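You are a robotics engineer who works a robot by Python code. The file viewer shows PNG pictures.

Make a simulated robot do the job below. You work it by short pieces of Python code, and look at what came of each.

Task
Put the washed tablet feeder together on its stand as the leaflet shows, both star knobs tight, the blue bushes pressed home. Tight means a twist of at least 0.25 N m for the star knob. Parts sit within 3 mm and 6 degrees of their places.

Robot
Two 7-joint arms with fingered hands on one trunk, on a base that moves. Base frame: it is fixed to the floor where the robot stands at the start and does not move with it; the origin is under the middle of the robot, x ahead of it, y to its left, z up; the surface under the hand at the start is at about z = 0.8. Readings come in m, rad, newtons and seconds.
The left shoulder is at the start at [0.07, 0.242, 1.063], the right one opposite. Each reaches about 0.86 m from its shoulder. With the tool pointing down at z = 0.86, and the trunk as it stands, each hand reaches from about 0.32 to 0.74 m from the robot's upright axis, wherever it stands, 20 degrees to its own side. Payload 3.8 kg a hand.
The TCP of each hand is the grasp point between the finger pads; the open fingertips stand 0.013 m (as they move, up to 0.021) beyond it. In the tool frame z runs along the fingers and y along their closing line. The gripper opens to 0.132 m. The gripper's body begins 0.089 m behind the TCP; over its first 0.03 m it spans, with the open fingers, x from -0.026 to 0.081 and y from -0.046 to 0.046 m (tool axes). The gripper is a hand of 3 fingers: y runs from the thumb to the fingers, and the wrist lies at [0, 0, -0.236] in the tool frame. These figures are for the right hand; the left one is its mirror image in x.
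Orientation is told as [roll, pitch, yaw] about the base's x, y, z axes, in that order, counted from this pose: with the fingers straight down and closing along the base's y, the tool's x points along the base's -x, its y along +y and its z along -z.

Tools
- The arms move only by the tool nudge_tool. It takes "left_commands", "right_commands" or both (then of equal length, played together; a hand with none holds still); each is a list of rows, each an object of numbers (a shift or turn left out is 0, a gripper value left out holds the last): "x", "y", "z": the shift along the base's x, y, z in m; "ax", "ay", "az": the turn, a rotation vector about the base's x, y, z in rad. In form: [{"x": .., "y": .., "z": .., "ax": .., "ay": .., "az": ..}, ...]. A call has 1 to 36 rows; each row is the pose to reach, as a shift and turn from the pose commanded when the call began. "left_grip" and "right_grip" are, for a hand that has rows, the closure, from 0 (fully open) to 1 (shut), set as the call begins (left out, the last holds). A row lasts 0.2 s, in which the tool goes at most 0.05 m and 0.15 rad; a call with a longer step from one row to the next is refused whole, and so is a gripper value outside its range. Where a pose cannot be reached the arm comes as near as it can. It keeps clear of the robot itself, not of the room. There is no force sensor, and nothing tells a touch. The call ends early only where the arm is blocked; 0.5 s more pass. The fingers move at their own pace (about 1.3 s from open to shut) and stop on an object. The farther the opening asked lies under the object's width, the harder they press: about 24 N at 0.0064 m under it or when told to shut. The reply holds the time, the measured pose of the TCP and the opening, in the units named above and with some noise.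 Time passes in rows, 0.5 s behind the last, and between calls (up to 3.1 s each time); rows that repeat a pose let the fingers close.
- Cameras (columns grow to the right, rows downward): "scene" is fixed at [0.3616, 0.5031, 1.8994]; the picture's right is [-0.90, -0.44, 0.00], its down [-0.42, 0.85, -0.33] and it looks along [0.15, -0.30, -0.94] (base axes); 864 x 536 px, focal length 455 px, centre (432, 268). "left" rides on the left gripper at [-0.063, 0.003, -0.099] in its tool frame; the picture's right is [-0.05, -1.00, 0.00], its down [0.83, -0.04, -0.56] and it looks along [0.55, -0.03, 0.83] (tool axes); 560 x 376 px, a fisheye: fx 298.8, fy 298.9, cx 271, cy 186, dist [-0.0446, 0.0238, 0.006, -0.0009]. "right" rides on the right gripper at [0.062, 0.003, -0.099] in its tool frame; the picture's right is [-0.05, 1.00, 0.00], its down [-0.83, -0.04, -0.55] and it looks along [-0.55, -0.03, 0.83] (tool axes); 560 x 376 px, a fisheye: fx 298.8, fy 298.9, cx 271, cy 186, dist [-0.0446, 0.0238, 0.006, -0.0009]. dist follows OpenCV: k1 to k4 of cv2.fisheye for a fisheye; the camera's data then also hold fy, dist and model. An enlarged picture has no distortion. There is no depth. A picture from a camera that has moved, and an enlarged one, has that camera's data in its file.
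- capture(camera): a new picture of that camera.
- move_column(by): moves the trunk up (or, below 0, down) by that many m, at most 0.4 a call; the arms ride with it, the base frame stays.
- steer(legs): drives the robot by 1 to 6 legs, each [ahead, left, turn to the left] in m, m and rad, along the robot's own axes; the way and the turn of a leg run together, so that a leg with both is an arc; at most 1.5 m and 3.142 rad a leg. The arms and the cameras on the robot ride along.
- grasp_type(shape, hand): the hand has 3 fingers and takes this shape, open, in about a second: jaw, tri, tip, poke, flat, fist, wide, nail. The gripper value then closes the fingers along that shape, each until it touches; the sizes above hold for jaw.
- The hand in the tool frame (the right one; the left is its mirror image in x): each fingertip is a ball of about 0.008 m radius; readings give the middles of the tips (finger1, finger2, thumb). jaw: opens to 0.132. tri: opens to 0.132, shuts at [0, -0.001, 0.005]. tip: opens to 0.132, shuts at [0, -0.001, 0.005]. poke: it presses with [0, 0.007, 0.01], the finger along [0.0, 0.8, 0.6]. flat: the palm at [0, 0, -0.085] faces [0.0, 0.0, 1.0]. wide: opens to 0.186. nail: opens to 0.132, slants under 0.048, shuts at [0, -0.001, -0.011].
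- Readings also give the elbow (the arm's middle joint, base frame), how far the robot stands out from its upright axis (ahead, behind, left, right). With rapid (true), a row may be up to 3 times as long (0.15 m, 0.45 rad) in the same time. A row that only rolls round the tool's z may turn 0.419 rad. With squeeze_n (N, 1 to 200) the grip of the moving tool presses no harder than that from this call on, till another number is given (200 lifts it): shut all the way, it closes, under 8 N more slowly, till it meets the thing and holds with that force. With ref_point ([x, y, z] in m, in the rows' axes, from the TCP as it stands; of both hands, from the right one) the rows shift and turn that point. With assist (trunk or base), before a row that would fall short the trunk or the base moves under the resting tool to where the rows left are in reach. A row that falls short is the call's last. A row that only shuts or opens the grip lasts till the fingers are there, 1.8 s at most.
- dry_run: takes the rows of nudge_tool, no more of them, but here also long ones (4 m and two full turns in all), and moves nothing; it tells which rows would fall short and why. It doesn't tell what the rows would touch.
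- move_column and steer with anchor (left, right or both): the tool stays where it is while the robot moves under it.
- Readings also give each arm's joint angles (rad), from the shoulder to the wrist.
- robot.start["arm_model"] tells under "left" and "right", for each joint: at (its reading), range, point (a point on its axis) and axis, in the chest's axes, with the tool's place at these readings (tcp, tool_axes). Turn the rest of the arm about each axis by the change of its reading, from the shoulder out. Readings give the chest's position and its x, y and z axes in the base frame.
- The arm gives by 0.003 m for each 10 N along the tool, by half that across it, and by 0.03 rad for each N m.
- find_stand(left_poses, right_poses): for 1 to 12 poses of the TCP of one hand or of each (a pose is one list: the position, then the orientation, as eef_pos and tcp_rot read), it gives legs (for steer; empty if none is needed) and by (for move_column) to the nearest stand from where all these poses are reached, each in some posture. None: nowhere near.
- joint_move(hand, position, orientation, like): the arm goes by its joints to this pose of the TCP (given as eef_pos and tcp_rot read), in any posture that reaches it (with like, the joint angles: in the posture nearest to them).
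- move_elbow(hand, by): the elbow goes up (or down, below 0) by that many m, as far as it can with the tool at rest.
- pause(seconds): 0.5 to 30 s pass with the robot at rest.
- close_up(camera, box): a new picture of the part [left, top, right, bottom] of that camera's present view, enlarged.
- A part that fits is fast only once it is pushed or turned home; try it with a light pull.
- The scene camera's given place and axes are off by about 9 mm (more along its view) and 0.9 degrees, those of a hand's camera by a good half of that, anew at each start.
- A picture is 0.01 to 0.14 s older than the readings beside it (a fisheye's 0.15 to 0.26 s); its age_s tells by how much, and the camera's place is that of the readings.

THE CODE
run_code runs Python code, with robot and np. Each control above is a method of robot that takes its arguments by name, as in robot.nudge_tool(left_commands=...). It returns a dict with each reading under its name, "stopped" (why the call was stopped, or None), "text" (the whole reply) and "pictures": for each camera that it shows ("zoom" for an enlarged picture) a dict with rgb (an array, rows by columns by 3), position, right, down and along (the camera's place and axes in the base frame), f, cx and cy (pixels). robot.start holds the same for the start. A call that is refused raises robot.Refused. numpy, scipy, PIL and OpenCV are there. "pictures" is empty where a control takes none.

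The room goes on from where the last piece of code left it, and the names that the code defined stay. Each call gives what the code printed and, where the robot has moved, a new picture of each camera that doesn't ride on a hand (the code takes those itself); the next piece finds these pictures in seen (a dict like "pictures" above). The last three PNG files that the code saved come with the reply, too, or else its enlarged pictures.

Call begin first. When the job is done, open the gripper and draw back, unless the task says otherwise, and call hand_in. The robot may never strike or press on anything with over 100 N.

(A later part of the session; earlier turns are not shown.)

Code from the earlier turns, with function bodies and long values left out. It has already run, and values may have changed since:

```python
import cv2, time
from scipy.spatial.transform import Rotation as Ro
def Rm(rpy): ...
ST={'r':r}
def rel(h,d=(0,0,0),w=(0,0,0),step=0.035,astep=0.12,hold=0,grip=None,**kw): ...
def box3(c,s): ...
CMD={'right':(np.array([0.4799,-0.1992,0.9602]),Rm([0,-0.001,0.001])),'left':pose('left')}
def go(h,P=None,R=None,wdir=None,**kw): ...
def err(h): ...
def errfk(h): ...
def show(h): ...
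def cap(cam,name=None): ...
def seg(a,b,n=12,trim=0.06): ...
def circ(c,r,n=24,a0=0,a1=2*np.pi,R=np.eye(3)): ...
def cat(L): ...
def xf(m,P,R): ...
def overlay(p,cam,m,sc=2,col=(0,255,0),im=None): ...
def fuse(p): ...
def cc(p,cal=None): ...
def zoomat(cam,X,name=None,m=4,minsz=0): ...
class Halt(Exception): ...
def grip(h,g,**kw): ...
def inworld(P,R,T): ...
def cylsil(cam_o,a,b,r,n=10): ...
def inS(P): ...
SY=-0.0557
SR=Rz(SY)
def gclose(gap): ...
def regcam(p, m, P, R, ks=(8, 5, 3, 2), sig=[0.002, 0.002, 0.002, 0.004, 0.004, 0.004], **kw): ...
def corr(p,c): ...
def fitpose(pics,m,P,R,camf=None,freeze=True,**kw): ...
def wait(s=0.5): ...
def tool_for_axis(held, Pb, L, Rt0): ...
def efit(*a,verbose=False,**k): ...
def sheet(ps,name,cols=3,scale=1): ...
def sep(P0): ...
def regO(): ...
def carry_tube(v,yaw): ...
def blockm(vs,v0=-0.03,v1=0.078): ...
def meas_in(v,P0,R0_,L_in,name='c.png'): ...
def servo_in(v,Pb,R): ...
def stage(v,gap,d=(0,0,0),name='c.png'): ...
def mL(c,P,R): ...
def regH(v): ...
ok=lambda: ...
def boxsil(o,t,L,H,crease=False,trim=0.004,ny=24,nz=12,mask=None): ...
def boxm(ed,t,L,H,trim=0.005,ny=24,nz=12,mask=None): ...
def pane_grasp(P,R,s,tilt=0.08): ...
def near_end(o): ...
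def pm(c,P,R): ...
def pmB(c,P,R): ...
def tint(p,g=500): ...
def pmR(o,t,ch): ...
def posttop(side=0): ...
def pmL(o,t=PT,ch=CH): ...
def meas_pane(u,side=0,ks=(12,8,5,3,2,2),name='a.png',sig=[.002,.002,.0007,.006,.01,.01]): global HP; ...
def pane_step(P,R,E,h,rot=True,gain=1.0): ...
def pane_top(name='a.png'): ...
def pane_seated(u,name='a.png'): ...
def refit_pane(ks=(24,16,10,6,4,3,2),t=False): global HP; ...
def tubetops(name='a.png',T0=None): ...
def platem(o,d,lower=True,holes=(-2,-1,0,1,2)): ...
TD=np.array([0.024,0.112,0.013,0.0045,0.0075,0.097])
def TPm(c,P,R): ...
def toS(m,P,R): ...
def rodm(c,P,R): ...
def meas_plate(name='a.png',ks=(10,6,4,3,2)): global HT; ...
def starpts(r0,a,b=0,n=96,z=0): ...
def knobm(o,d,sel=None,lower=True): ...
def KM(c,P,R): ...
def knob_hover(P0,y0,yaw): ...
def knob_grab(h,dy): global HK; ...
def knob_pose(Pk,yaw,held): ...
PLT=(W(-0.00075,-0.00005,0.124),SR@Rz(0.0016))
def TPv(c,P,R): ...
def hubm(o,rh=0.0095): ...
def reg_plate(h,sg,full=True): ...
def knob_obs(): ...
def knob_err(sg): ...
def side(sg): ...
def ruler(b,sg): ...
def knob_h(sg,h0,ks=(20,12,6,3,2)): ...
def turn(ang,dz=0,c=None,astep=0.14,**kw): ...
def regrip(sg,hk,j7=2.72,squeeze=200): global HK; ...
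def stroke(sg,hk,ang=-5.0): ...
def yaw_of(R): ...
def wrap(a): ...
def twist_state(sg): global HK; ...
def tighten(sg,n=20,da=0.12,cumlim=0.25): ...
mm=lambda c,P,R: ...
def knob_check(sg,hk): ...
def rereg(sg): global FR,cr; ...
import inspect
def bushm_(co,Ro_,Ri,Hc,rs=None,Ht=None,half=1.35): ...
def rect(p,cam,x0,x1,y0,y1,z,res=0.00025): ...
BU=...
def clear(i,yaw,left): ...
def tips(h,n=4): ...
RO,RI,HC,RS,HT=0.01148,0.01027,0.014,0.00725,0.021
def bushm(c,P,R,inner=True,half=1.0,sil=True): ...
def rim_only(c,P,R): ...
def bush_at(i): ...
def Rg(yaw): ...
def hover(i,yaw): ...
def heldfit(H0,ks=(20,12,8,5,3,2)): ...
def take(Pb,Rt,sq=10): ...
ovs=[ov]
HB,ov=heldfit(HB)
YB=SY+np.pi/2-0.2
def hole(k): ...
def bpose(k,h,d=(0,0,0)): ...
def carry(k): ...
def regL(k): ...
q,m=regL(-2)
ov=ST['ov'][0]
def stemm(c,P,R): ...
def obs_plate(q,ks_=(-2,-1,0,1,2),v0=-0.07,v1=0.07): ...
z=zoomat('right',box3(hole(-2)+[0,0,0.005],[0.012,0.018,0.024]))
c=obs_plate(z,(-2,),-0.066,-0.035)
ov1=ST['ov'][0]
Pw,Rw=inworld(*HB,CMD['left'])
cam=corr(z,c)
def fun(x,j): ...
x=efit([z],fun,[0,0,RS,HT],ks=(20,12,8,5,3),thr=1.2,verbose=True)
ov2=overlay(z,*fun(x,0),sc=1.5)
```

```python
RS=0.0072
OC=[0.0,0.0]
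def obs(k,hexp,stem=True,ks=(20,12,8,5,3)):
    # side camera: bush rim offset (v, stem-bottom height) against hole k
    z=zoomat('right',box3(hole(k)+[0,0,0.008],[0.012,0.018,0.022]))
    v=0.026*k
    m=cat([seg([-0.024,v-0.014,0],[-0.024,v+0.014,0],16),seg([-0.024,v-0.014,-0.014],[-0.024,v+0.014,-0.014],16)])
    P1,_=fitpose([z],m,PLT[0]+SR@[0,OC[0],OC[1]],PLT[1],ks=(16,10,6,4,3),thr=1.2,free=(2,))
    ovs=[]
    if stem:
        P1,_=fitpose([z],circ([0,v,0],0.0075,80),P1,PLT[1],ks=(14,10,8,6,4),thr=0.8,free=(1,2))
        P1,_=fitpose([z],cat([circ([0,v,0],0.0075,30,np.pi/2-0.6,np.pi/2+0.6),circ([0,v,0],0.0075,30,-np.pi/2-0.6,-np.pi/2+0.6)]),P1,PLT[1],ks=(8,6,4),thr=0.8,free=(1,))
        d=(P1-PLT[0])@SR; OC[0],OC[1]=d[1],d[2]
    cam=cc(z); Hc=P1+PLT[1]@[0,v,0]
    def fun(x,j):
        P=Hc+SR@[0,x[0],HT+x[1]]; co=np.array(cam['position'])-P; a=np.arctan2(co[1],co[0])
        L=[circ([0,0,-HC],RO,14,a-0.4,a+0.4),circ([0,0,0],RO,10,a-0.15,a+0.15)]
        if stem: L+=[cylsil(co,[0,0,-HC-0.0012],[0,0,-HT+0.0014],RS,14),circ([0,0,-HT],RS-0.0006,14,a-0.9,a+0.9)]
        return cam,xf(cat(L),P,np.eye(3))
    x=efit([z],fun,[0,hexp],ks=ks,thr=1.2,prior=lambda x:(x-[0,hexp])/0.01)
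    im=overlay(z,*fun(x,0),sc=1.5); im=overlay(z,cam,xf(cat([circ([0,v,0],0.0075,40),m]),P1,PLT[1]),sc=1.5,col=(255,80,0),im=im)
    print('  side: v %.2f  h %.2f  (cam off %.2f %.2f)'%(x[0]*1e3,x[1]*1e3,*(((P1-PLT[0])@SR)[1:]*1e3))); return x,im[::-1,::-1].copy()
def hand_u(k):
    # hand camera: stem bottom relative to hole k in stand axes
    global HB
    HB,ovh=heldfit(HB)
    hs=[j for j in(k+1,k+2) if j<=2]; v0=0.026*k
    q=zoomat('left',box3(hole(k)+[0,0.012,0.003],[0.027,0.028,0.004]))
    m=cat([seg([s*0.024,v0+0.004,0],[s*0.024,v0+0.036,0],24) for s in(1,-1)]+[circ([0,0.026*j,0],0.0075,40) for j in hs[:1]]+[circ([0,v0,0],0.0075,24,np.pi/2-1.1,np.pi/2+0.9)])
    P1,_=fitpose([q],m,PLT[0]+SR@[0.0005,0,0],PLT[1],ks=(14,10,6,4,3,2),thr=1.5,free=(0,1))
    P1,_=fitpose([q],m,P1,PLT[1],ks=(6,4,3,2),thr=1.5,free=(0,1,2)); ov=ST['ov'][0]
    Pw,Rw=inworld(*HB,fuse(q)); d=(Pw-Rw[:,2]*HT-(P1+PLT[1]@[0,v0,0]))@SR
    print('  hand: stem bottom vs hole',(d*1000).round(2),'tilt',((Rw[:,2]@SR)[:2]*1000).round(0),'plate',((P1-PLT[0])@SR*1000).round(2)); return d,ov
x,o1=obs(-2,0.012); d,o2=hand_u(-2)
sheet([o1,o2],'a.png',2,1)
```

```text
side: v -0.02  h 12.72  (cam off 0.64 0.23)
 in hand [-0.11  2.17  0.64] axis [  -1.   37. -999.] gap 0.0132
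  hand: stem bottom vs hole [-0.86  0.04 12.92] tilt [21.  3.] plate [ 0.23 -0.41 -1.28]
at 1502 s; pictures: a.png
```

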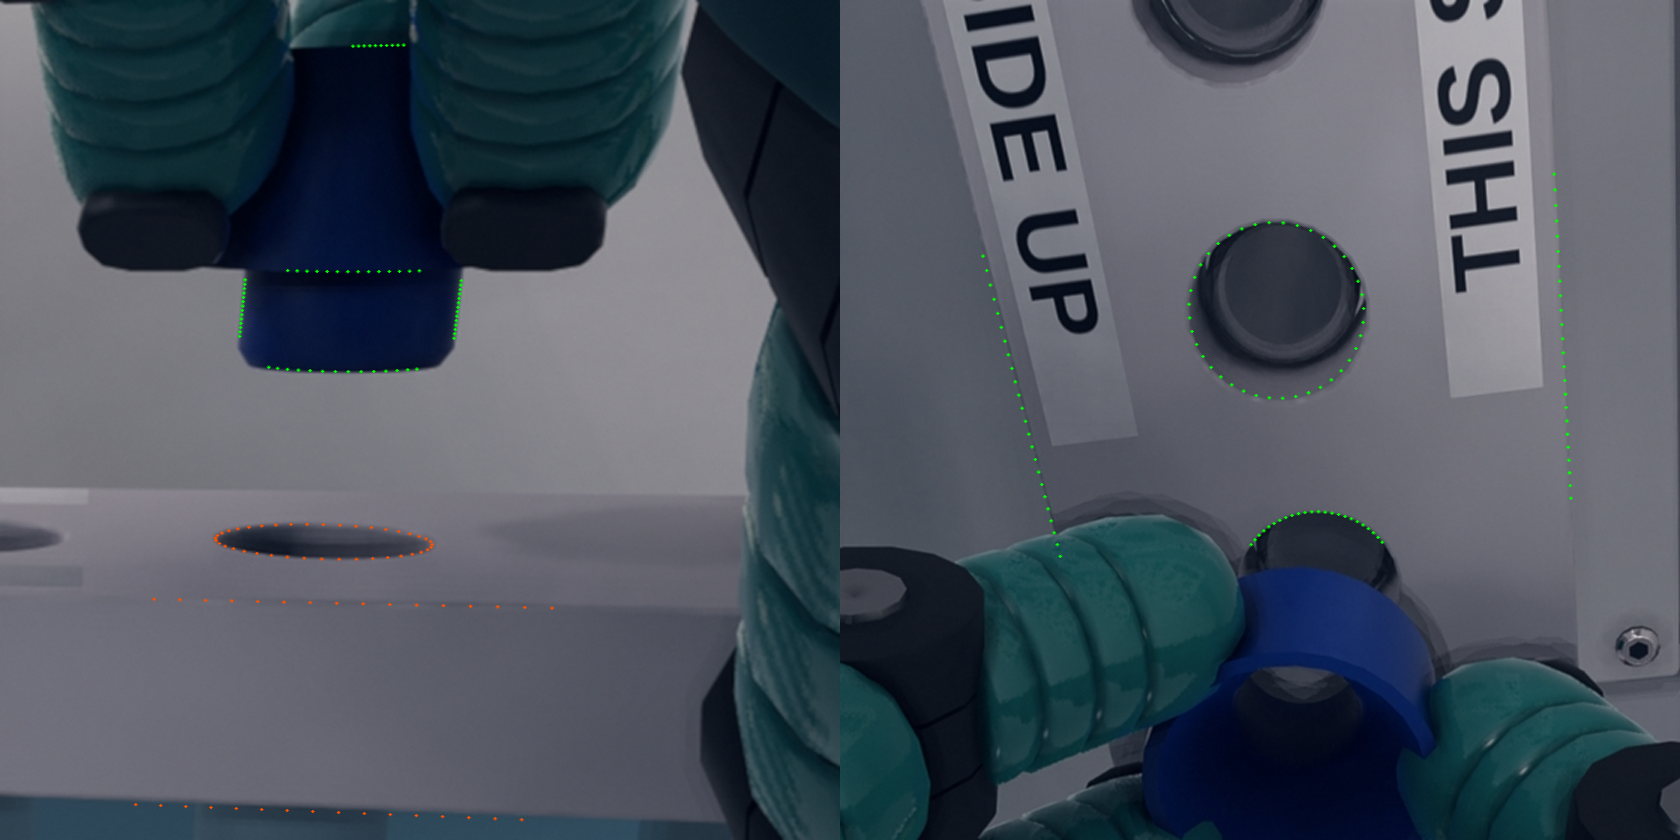

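```python
def align(k,d,x,h,rot=True):
    # d: hand-camera offset, x: side-camera (v,h)
    Pw,Rw=inworld(*HB,CMD['left']); a=Rw[:,2]; B=Pw-a*HT
    off=np.array([d[0],0.5*(d[1]+x[0]),x[1]])
    w=np.cross(a,[0,0,1]); dR=Ro.from_rotvec(w).as_matrix() if (rot and np.linalg.norm(w)>0.012) else np.eye(3)
    Bn=B+SR@(np.array([0,0,h])-off); Pt,Rt=CMD['left']
    go('left',Bn+dR@(Pt-B),dR@Rt,step=0.004); wait(0.7)
align(-2,d,x,0.008)
x,o1=obs(-2,0.008); d,o2=hand_u(-2)
sheet([o1,o2],'a.png',2,1)
```

```text
side: v 0.17  h 7.94  (cam off 0.65 0.26)
 in hand [-0.11  2.17  0.63] axis [  -1.   36. -999.] gap 0.0132
  hand: stem bottom vs hole [-0.1   0.25  8.17] tilt [3. 1.] plate [ 0.35 -0.13 -0.64]
at 1503 s; pictures: scene, a.png
```

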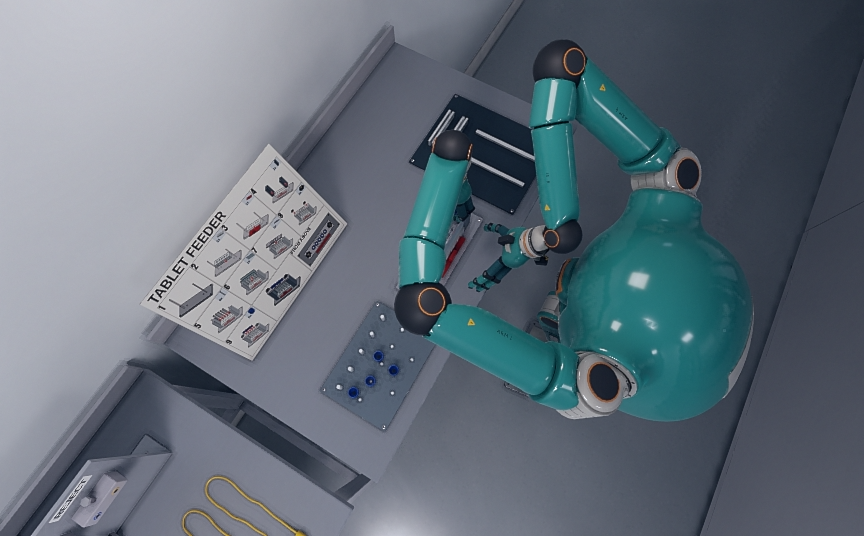

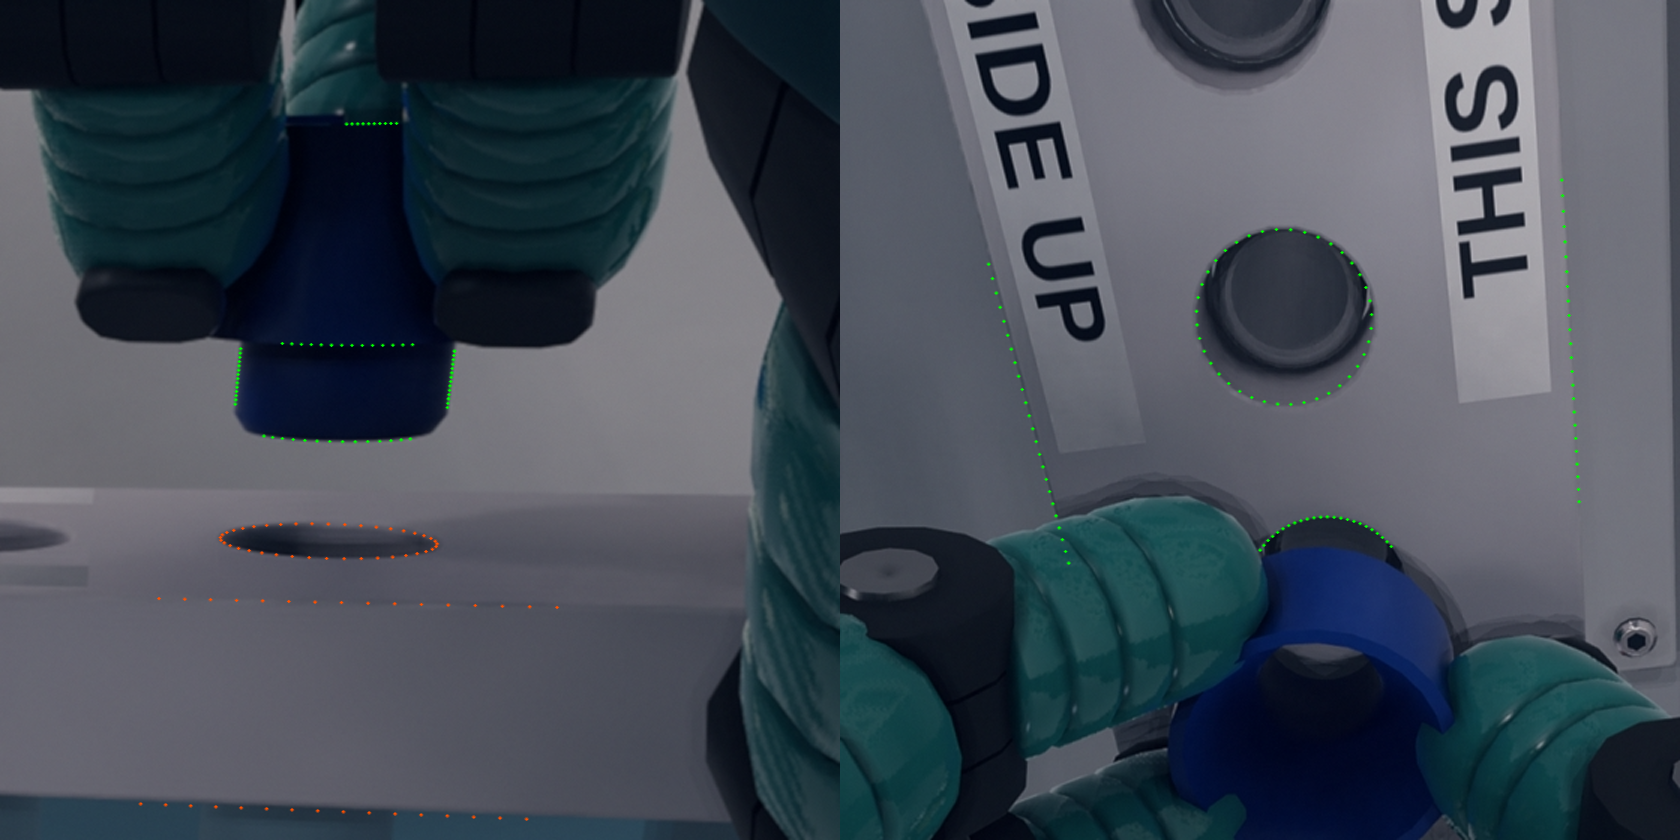

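```python
align(-2,d,x,0.001,rot=False)
x,o1=obs(-2,0.001,stem=False,ks=(10,6,4,3)); ims=[o1]; h=0.001
for s in(0.0025,0.002):
    rel('left',[0,0,-s],step=0.0013); wait(0.6); h-=s
    print('cmd h',h*1000,err('left').round(1)); x,o1=obs(-2,h,stem=False,ks=(16,10,6,4,3)); ims.append(o1)
    H2,ov=heldfit(HB)
sheet(ims+[ov],'a.png',2,0.8)
```

```text
side: v -0.75  h 1.26  (cam off 0.65 0.37)
cmd h -1.5 [ 0.9 -0.3  1.3 -1.2 -0.6 -4.2]
  side: v -0.54  h -0.81  (cam off 0.65 0.38)
 in hand [-0.09  2.18  0.66] axis [  -1.   36. -999.] gap 0.0132
cmd h -3.5 [ 0.7  0.1  1.2 -1.2 -0.6 -4.2]
  side: v 0.77  h -3.35  (cam off 0.65 0.38)
 in hand [-0.1   2.18  0.65] axis [  -1.   36. -999.] gap 0.0132
at 1507 s; pictures: scene, a.png
```

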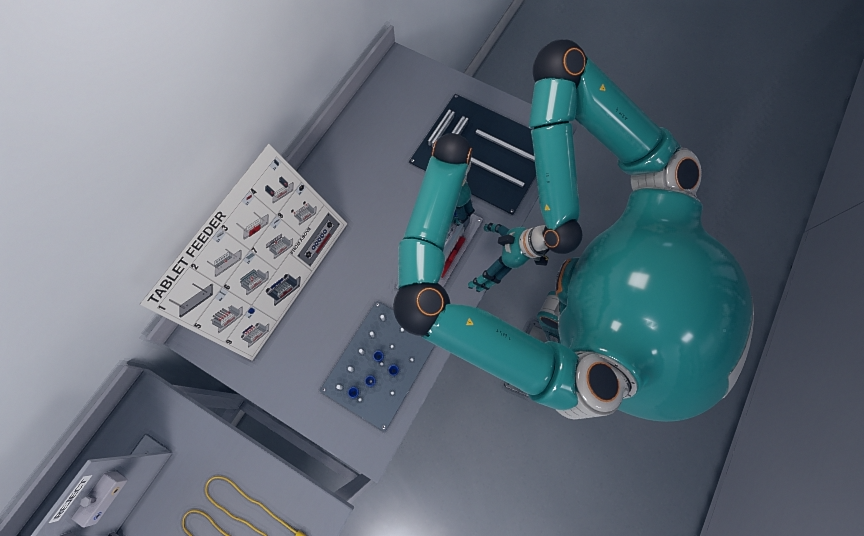

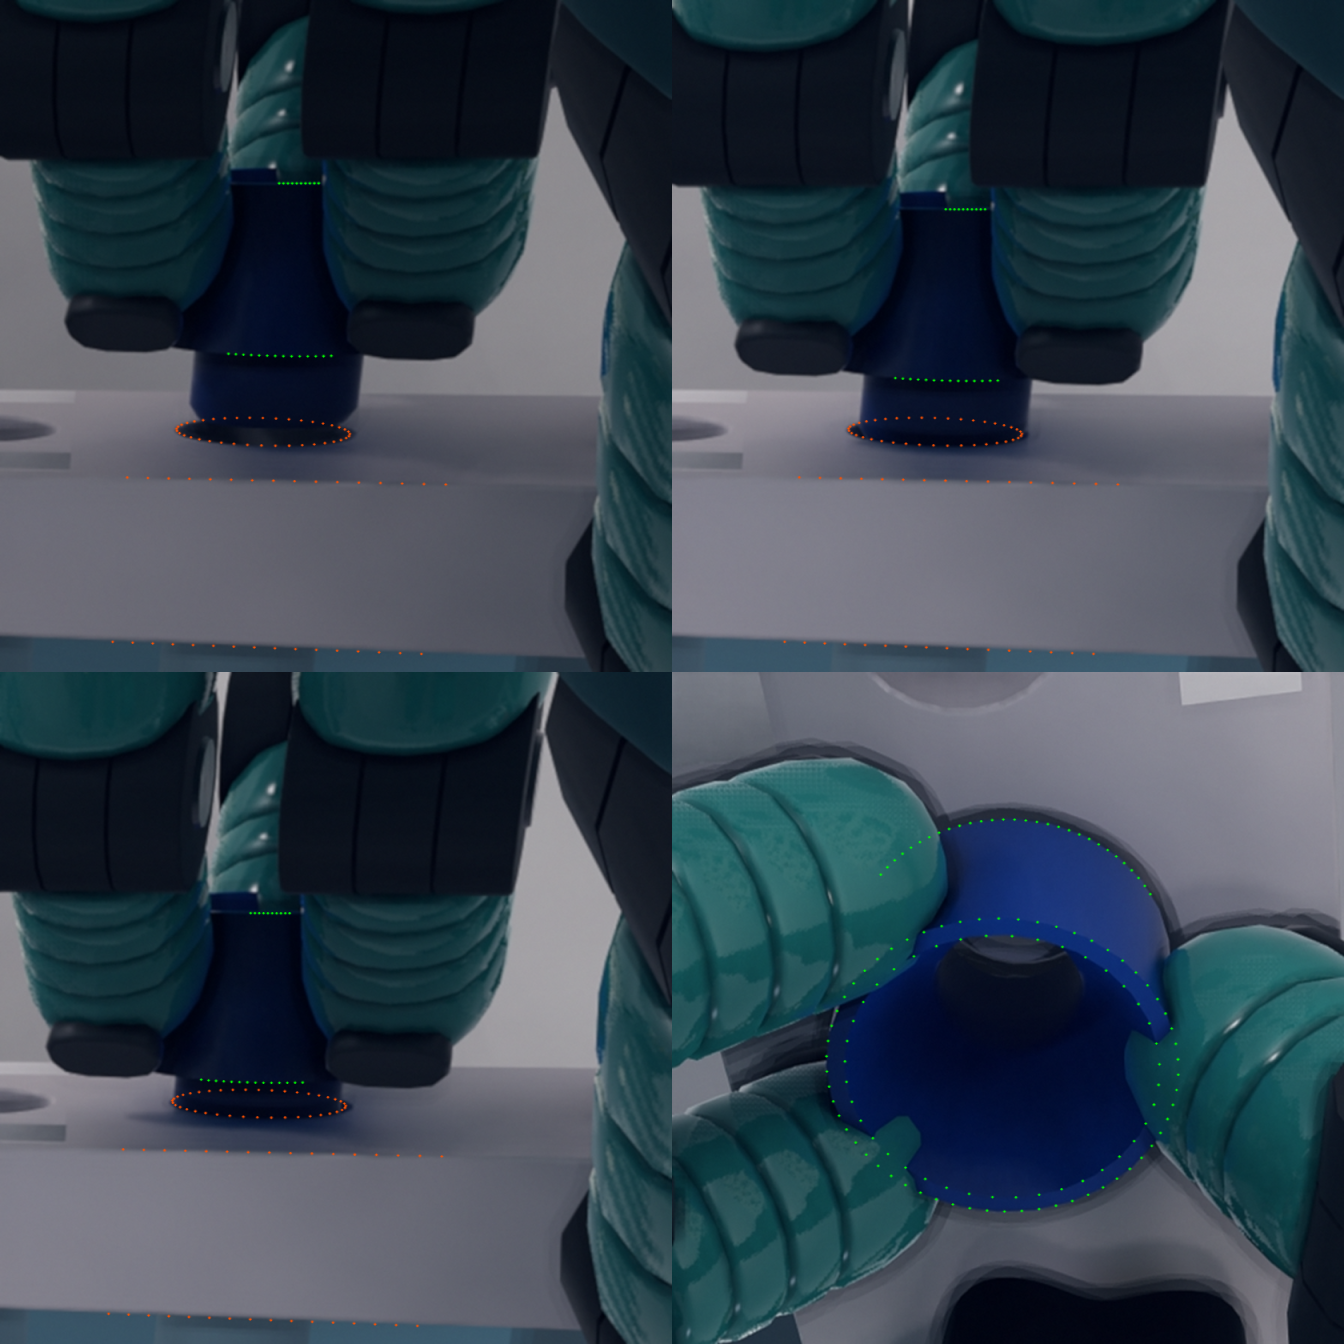

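```python
ims=[]
for s in(0.0015,0.0015,0.0015):
    rel('left',[0,0,-s],step=0.0015); wait(0.6); h-=s
    print('cmd h',round(h*1000,1),err('left').round(1),errfk('left').round(1)); x,o1=obs(-2,max(h+0.0005,-0.0065),stem=False,ks=(20,12,6,4,3)); ims.append(o1)
    H2,ov=heldfit(HB)
sheet(ims+[ov],'a.png',2,0.8)
```

```text
cmd h -5.0 [ 0.6  0.8 -0.4 -2.2 -0.4 -2.2] [-0.1 -1.7  0.3 -2.3 -0.4 -3.8]
  side: v -0.42  h -5.64  (cam off 0.65 0.25)
 in hand [0.11 3.21 0.09] axis [  21.   27. -999.] gap 0.0098
cmd h -6.5 [ 0.6  0.8  0.3 -2.2 -0.4 -2.2] [-0.6 -1.2  0.2 -0.5  1.9 -4.5]
  side: v -1.63  h -7.42  (cam off 0.65 0.28)
 in hand [0.14 3.22 0.14] axis [  20.   29. -999.] gap 0.0098
cmd h -8.0 [ 0.3  0.9  2.8 -1.7  1.6 -2.2] [-0.6 -1.2  1.8 -0.3  0.7 -3.5]
  side: v -1.24  h -7.57  (cam off 0.65 0.47)
 in hand [0.07 3.13 0.04] axis [  17.   28. -999.] gap 0.0092
at 1510 s; pictures: scene, a.png
```

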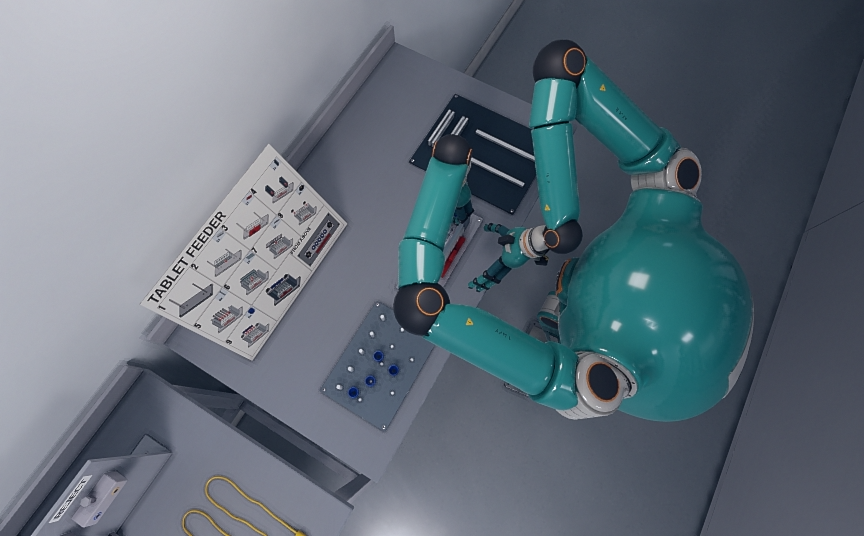

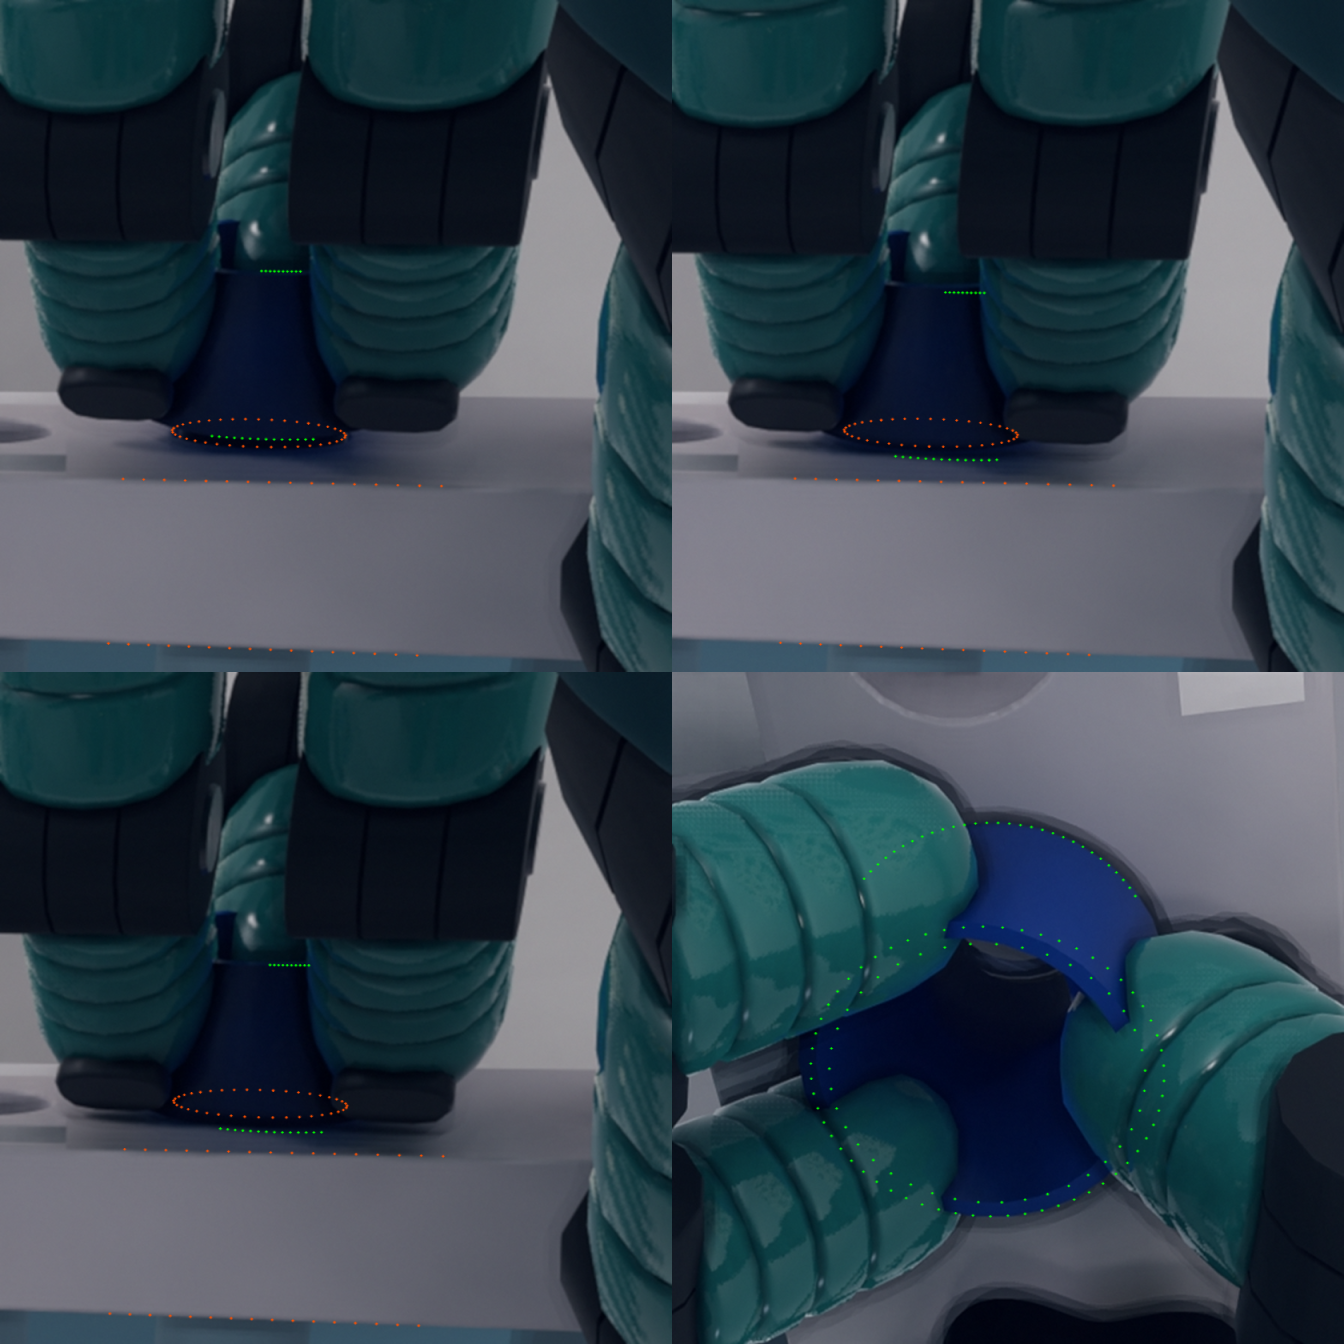

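```python
rel('left',[0,0,0.001]); 
g,t=grip('left',gclose(0.040)); wait(1.0); print(g,ST['r']['left_finger_gap'],np.round(np.array(ST['r']['left_fingertips'])*1000,1).tolist())
z=zoomat('right',box3(hole(-2)+[0,0,0.008],[0.012,0.018,0.022])); H2,ov=heldfit(HB)
sheet([cv2.resize(z['rgb'][::-1,::-1].copy(),None,fx=1.5,fy=1.5),ov],'a.png',2,1)
```

```text
0.0419 0.0419 [[-11.8, 28.7, 4.5], [12.4, 26.9, 4.5], [-0.2, -29.5, 2.4]]
 in hand [0.07 3.14 0.93] axis [   4.   37. -999.] gap 0.0419
at 1513 s; pictures: scene, a.png
```

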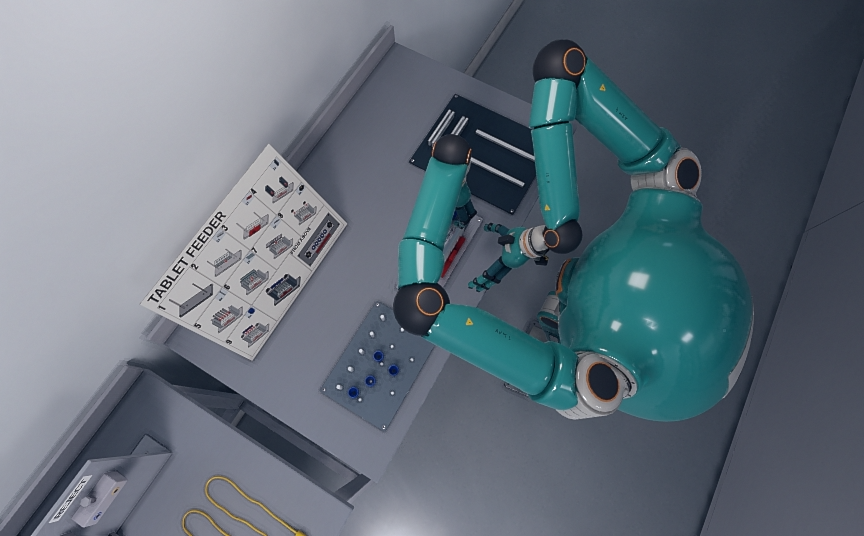

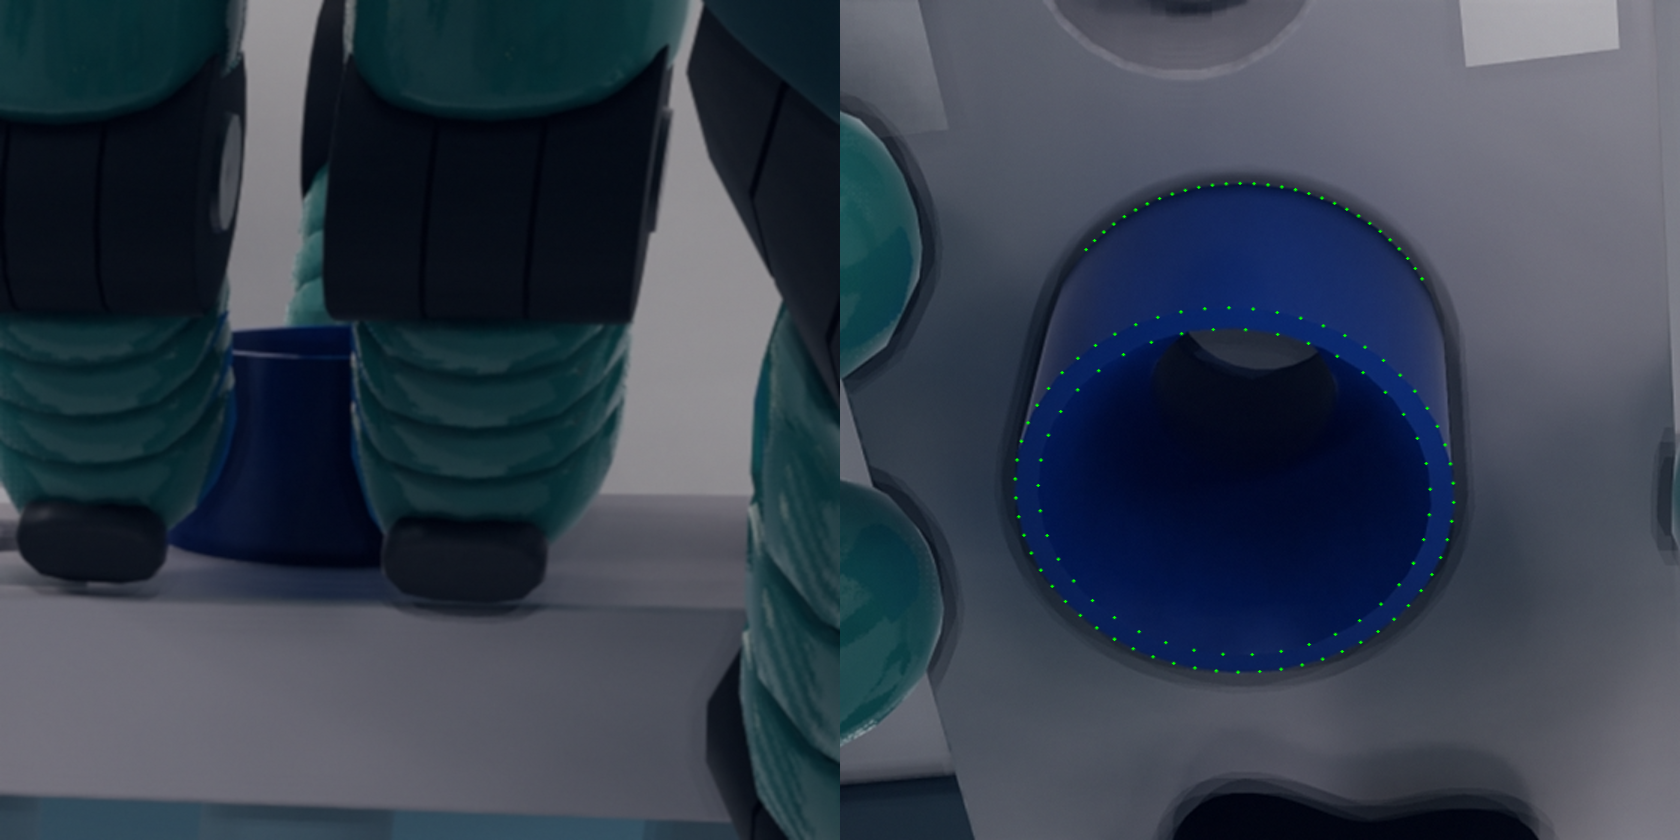

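```python
rel('left',[0,0,0.035],step=0.01); wait(0.7)
def seat(k,hexp=-0.0068):
    z=zoomat('right',box3(hole(k)+[0,0,0.002],[0.012,0.018,0.018])); v=0.026*k
    m=cat([seg([-0.024,v-0.016,0],[-0.024,v+0.016,0],16),seg([-0.024,v-0.016,-0.014],[-0.024,v+0.016,-0.014],16)])
    P1,_=fitpose([z],m,PLT[0]+SR@[0,OC[0],OC[1]],PLT[1],ks=(16,10,6,4,3),thr=1.2,free=(2,))
    cam=cc(z); Hc=P1+PLT[1]@[0,v,0]
    def mod(c,P,R):
        co=R.T@(np.array(c['position'])-P); a=np.arctan2(co[1],co[0])
        return cat([circ([0,0,-HC],RO,24,a-1.2,a+1.2),circ([0,0,0],RO,24,a+np.pi-1.3,a+np.pi+1.3),cylsil(co,[0,0,-0.001],[0,0,-HC+0.001],RO,14)])
    P,R=fitpose([tint(z,120)],mod,Hc+[0,0,HT+hexp],np.eye(3),ks=(24,16,10,6,4),thr=1.5,free=(1,2))
    P,R=fitpose([tint(z,120)],mod,P,R,ks=(6,4,3),thr=1.5,free=(1,2,3))
    im=overlay(z,cam,xf(mod(cam,P,R),P,R),sc=1.5); im=overlay(z,cam,xf(m,P1,PLT[1]),sc=1.5,col=(255,80,0),im=im)
    print('  bush %d: v %.2f rim above plate %.2f mm, tilt %.0f mrad'%(k,*((P-Hc)@SR)[1:]*1e3,R[1,2]*1e3)); return (P-Hc)[2],im[::-1,::-1].copy(),z
r_,im,z=seat(-2)
sheet([im,cv2.resize(z['rgb'][::-1,::-1].copy(),None,fx=1.5,fy=1.5)],'a.png',2,1)
```

```text
bush -2: v 0.32 rim above plate 13.90 mm, tilt -6 mrad
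at 1515 s; pictures: scene, a.png
```

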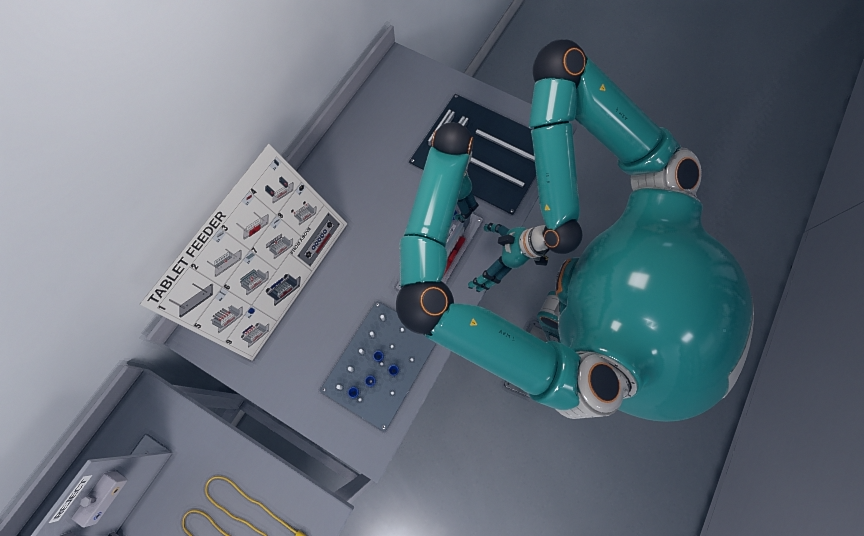

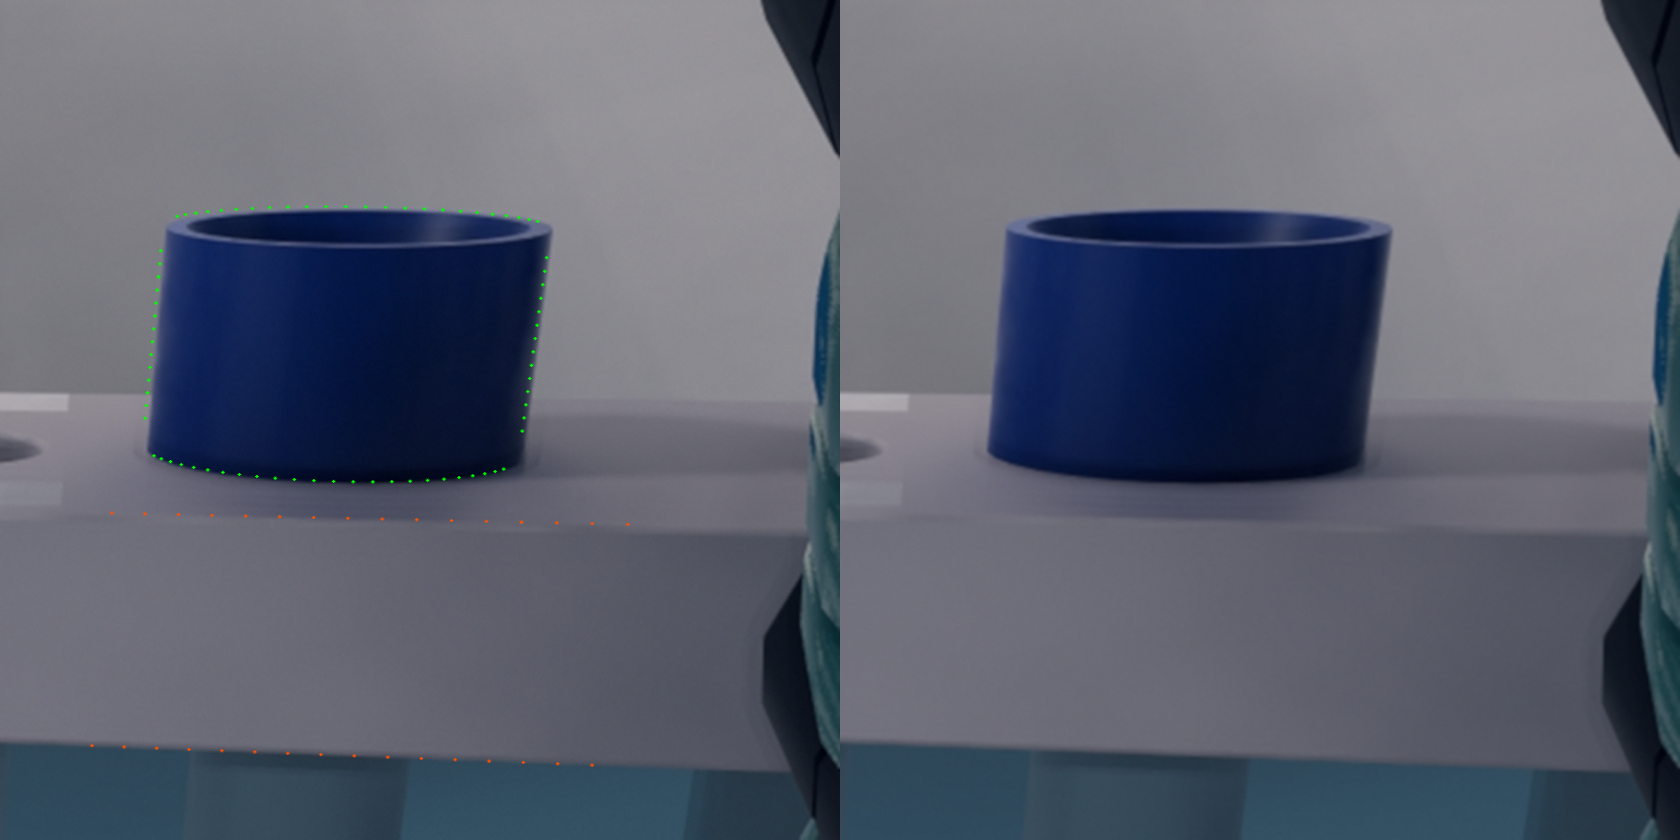

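```python
def rimh(k,hexp=0.014):
    # near rim and cup-bottom edges seen between the left fingers
    z=zoomat('right',box3(hole(k)+[0,0,0.002],[0.012,0.018,0.018])); return z
rel('left',[0,0,-0.034],step=0.008); wait(0.5)
g,t=grip('left',1,squeeze_n=5); wait(1.5); print(g,ST['r']['left_finger_gap'],np.round(np.array(ST['r']['left_fingertips'])*1000,1).tolist())
H2,ov=heldfit(HB); zs=[rimh(-2)]
for s in (0.001,0.001,0.001):
    rel('left',[0,0,s]); wait(0.6); print(err('left').round(1),errfk('left').round(1)); H2,ov=heldfit(H2); zs.append(rimh(-2))
sheet([z['rgb'][::-1,::-1].copy() for z in zs]+[cv2.resize(ov,(560,560))],'a.png',3,1)
```

```text
0.0074 0.0074 [[-12.2, 11.2, 5.9], [12.0, 10.8, 5.7], [-0.5, -13.1, 4.7]]
 in hand [0.16 1.99 1.51] axis [   5.   39. -999.] gap 0.0074
[-0.5 -1.  -0.8 -1.7  1.6 -4.2] [-0.9 -0.9 -0.5 -1.   3.3 -4.5]
 in hand [0.18 2.14 1.62] axis [   3.   43. -999.] gap 0.0073
[ 0.8 -0.  -0.7  0.3  1.1 -4.2] [-0.7 -1.  -1.1 -1.1  2.6 -2.7]
 in hand [0.19 1.94 2.24] axis [   2.   42. -999.] gap 0.007
[-0.8 -0.4 -2.1  0.3  1.1 -4.2] [-0.7 -1.2 -1.  -1.3  0.7 -3.6]
 in hand [0.13 1.79 2.85] axis [   2.   42. -999.] gap 0.0069
at 1523 s; pictures: scene, a.png
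```

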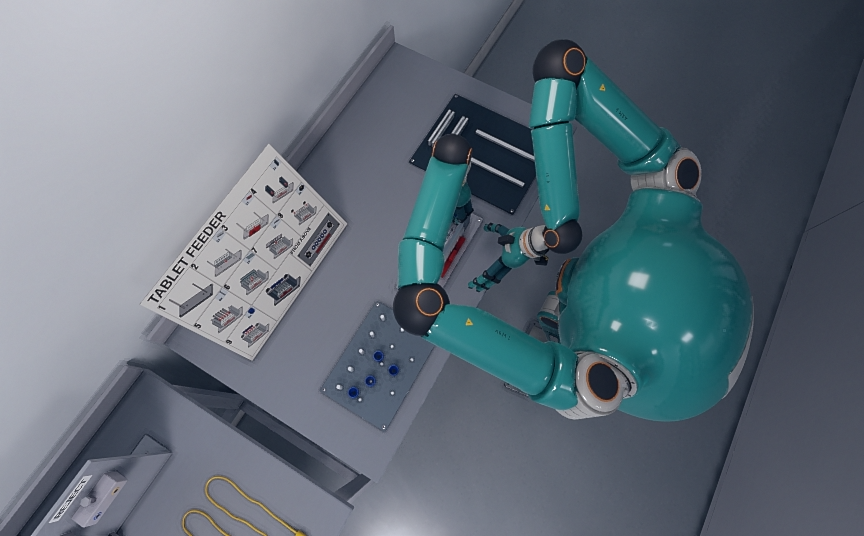

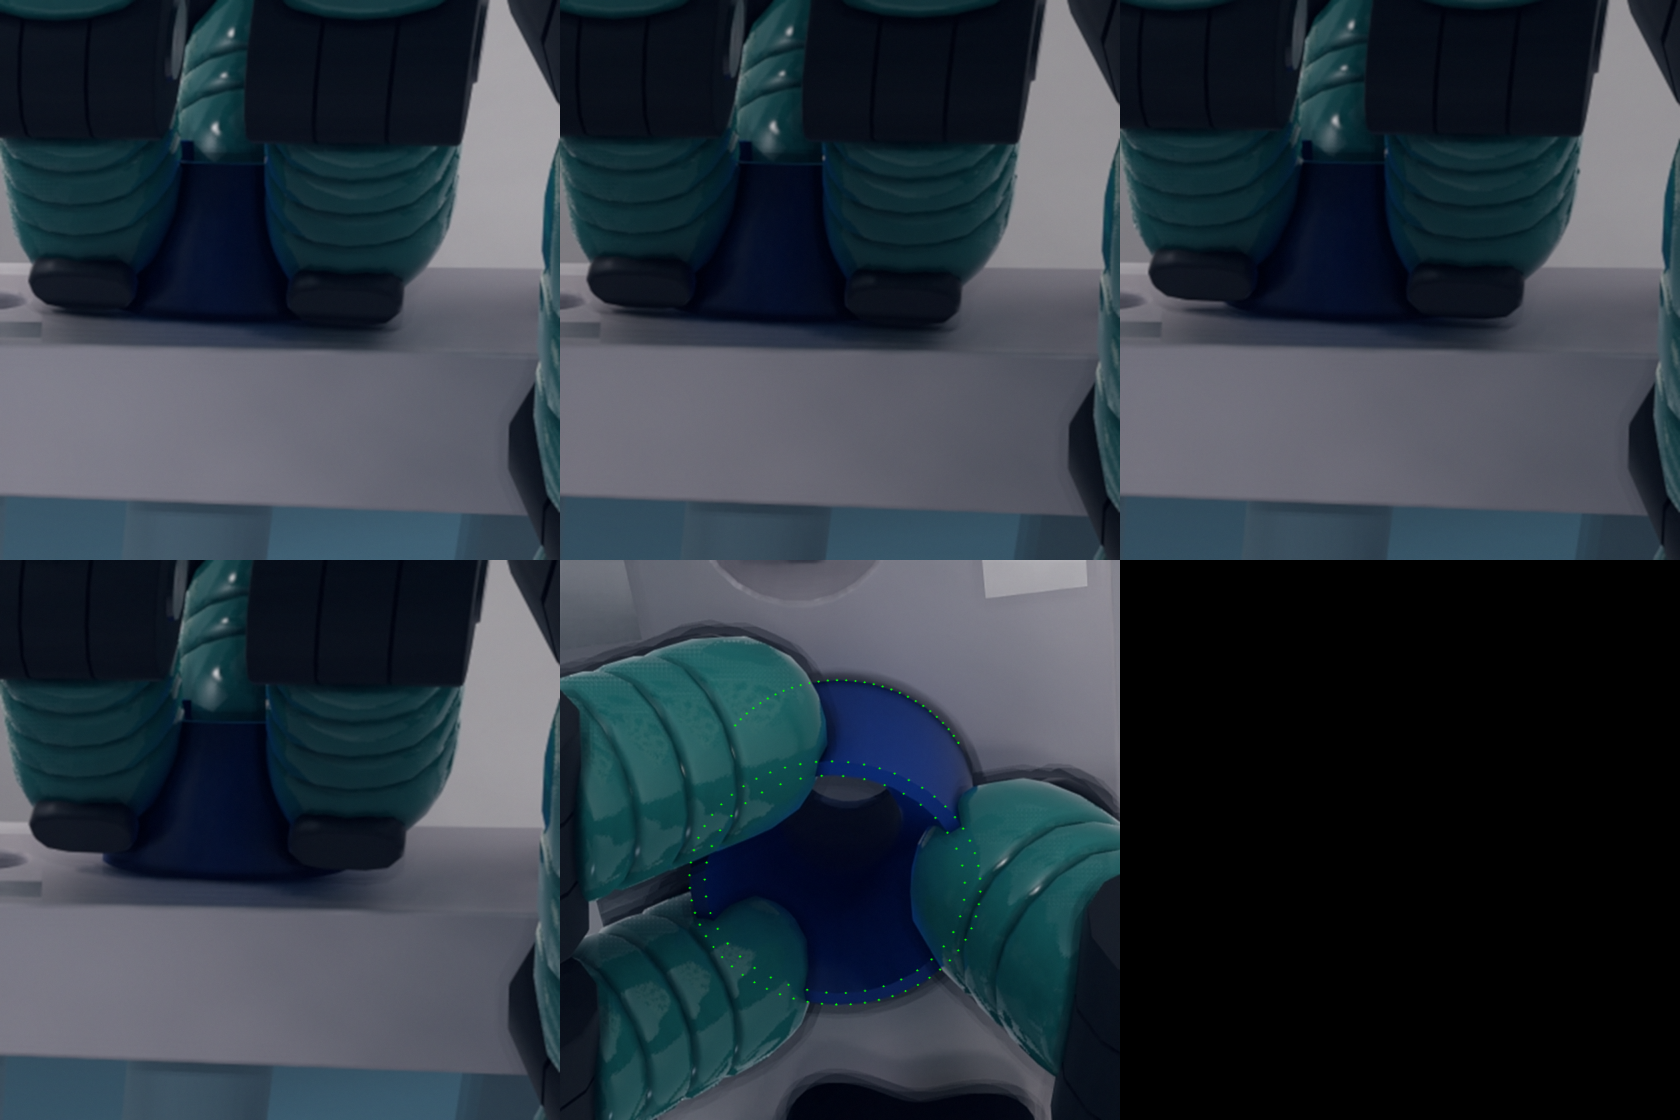

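```python
def release():
    g,t=grip('left',gclose(0.040)); wait(0.8); t=np.array(ST['r']['left_fingertips']); print(' open',ST['r']['left_finger_gap'],np.round(t*1000,1).tolist())
    if min(t[0,1],t[1,1],-t[2,1])<0.024: raise Halt('not open')
    rel('left',[0,0,0.03],step=0.01); wait(0.6)
def fetch(i,yaw):
    P,R=CMD['left']; go('left',[P[0],P[1],1.02],R)
    Rt=Rg(yaw); go('left',[BU[i][0],0.34,1.01],Rm([0,0,(yaw+YB)/2])); go('left',[BU[i][0],BU[i][1],0.93],Rt)
    Pb,Rt,ov=hover(i,yaw); show('left'); return Pb,Rt,ov
rel('left',[0,0,-0.001]); release()
r_,im,z=seat(-2)
Pb,Rt,ov=fetch(1,0.4)
sheet([im,ov,cap('left')],'a.png',3,1)
```

```text
open 0.0395 [[-11.4, 27.9, 5.6], [12.3, 27.8, 5.3], [0.6, -29.4, 4.0]]
  bush -2: v -0.02 rim above plate 14.00 mm, tilt -6 mrad
 bush 1 at [ 0.   -0.39  0.  ] free z [ 0.03 -0.37  0.06]
left cmd [0.4974 0.4516 0.8545] [0.035 0.    0.4  ] err [-0.1 -0.4  1.  -4.1 -0.6 -3. ] gap 0.0379 q [ 1.8   1.67 -1.42  2.08 -1.46  1.38 -0.37] t 1534.0
at 1534 s; pictures: scene, a.png
```

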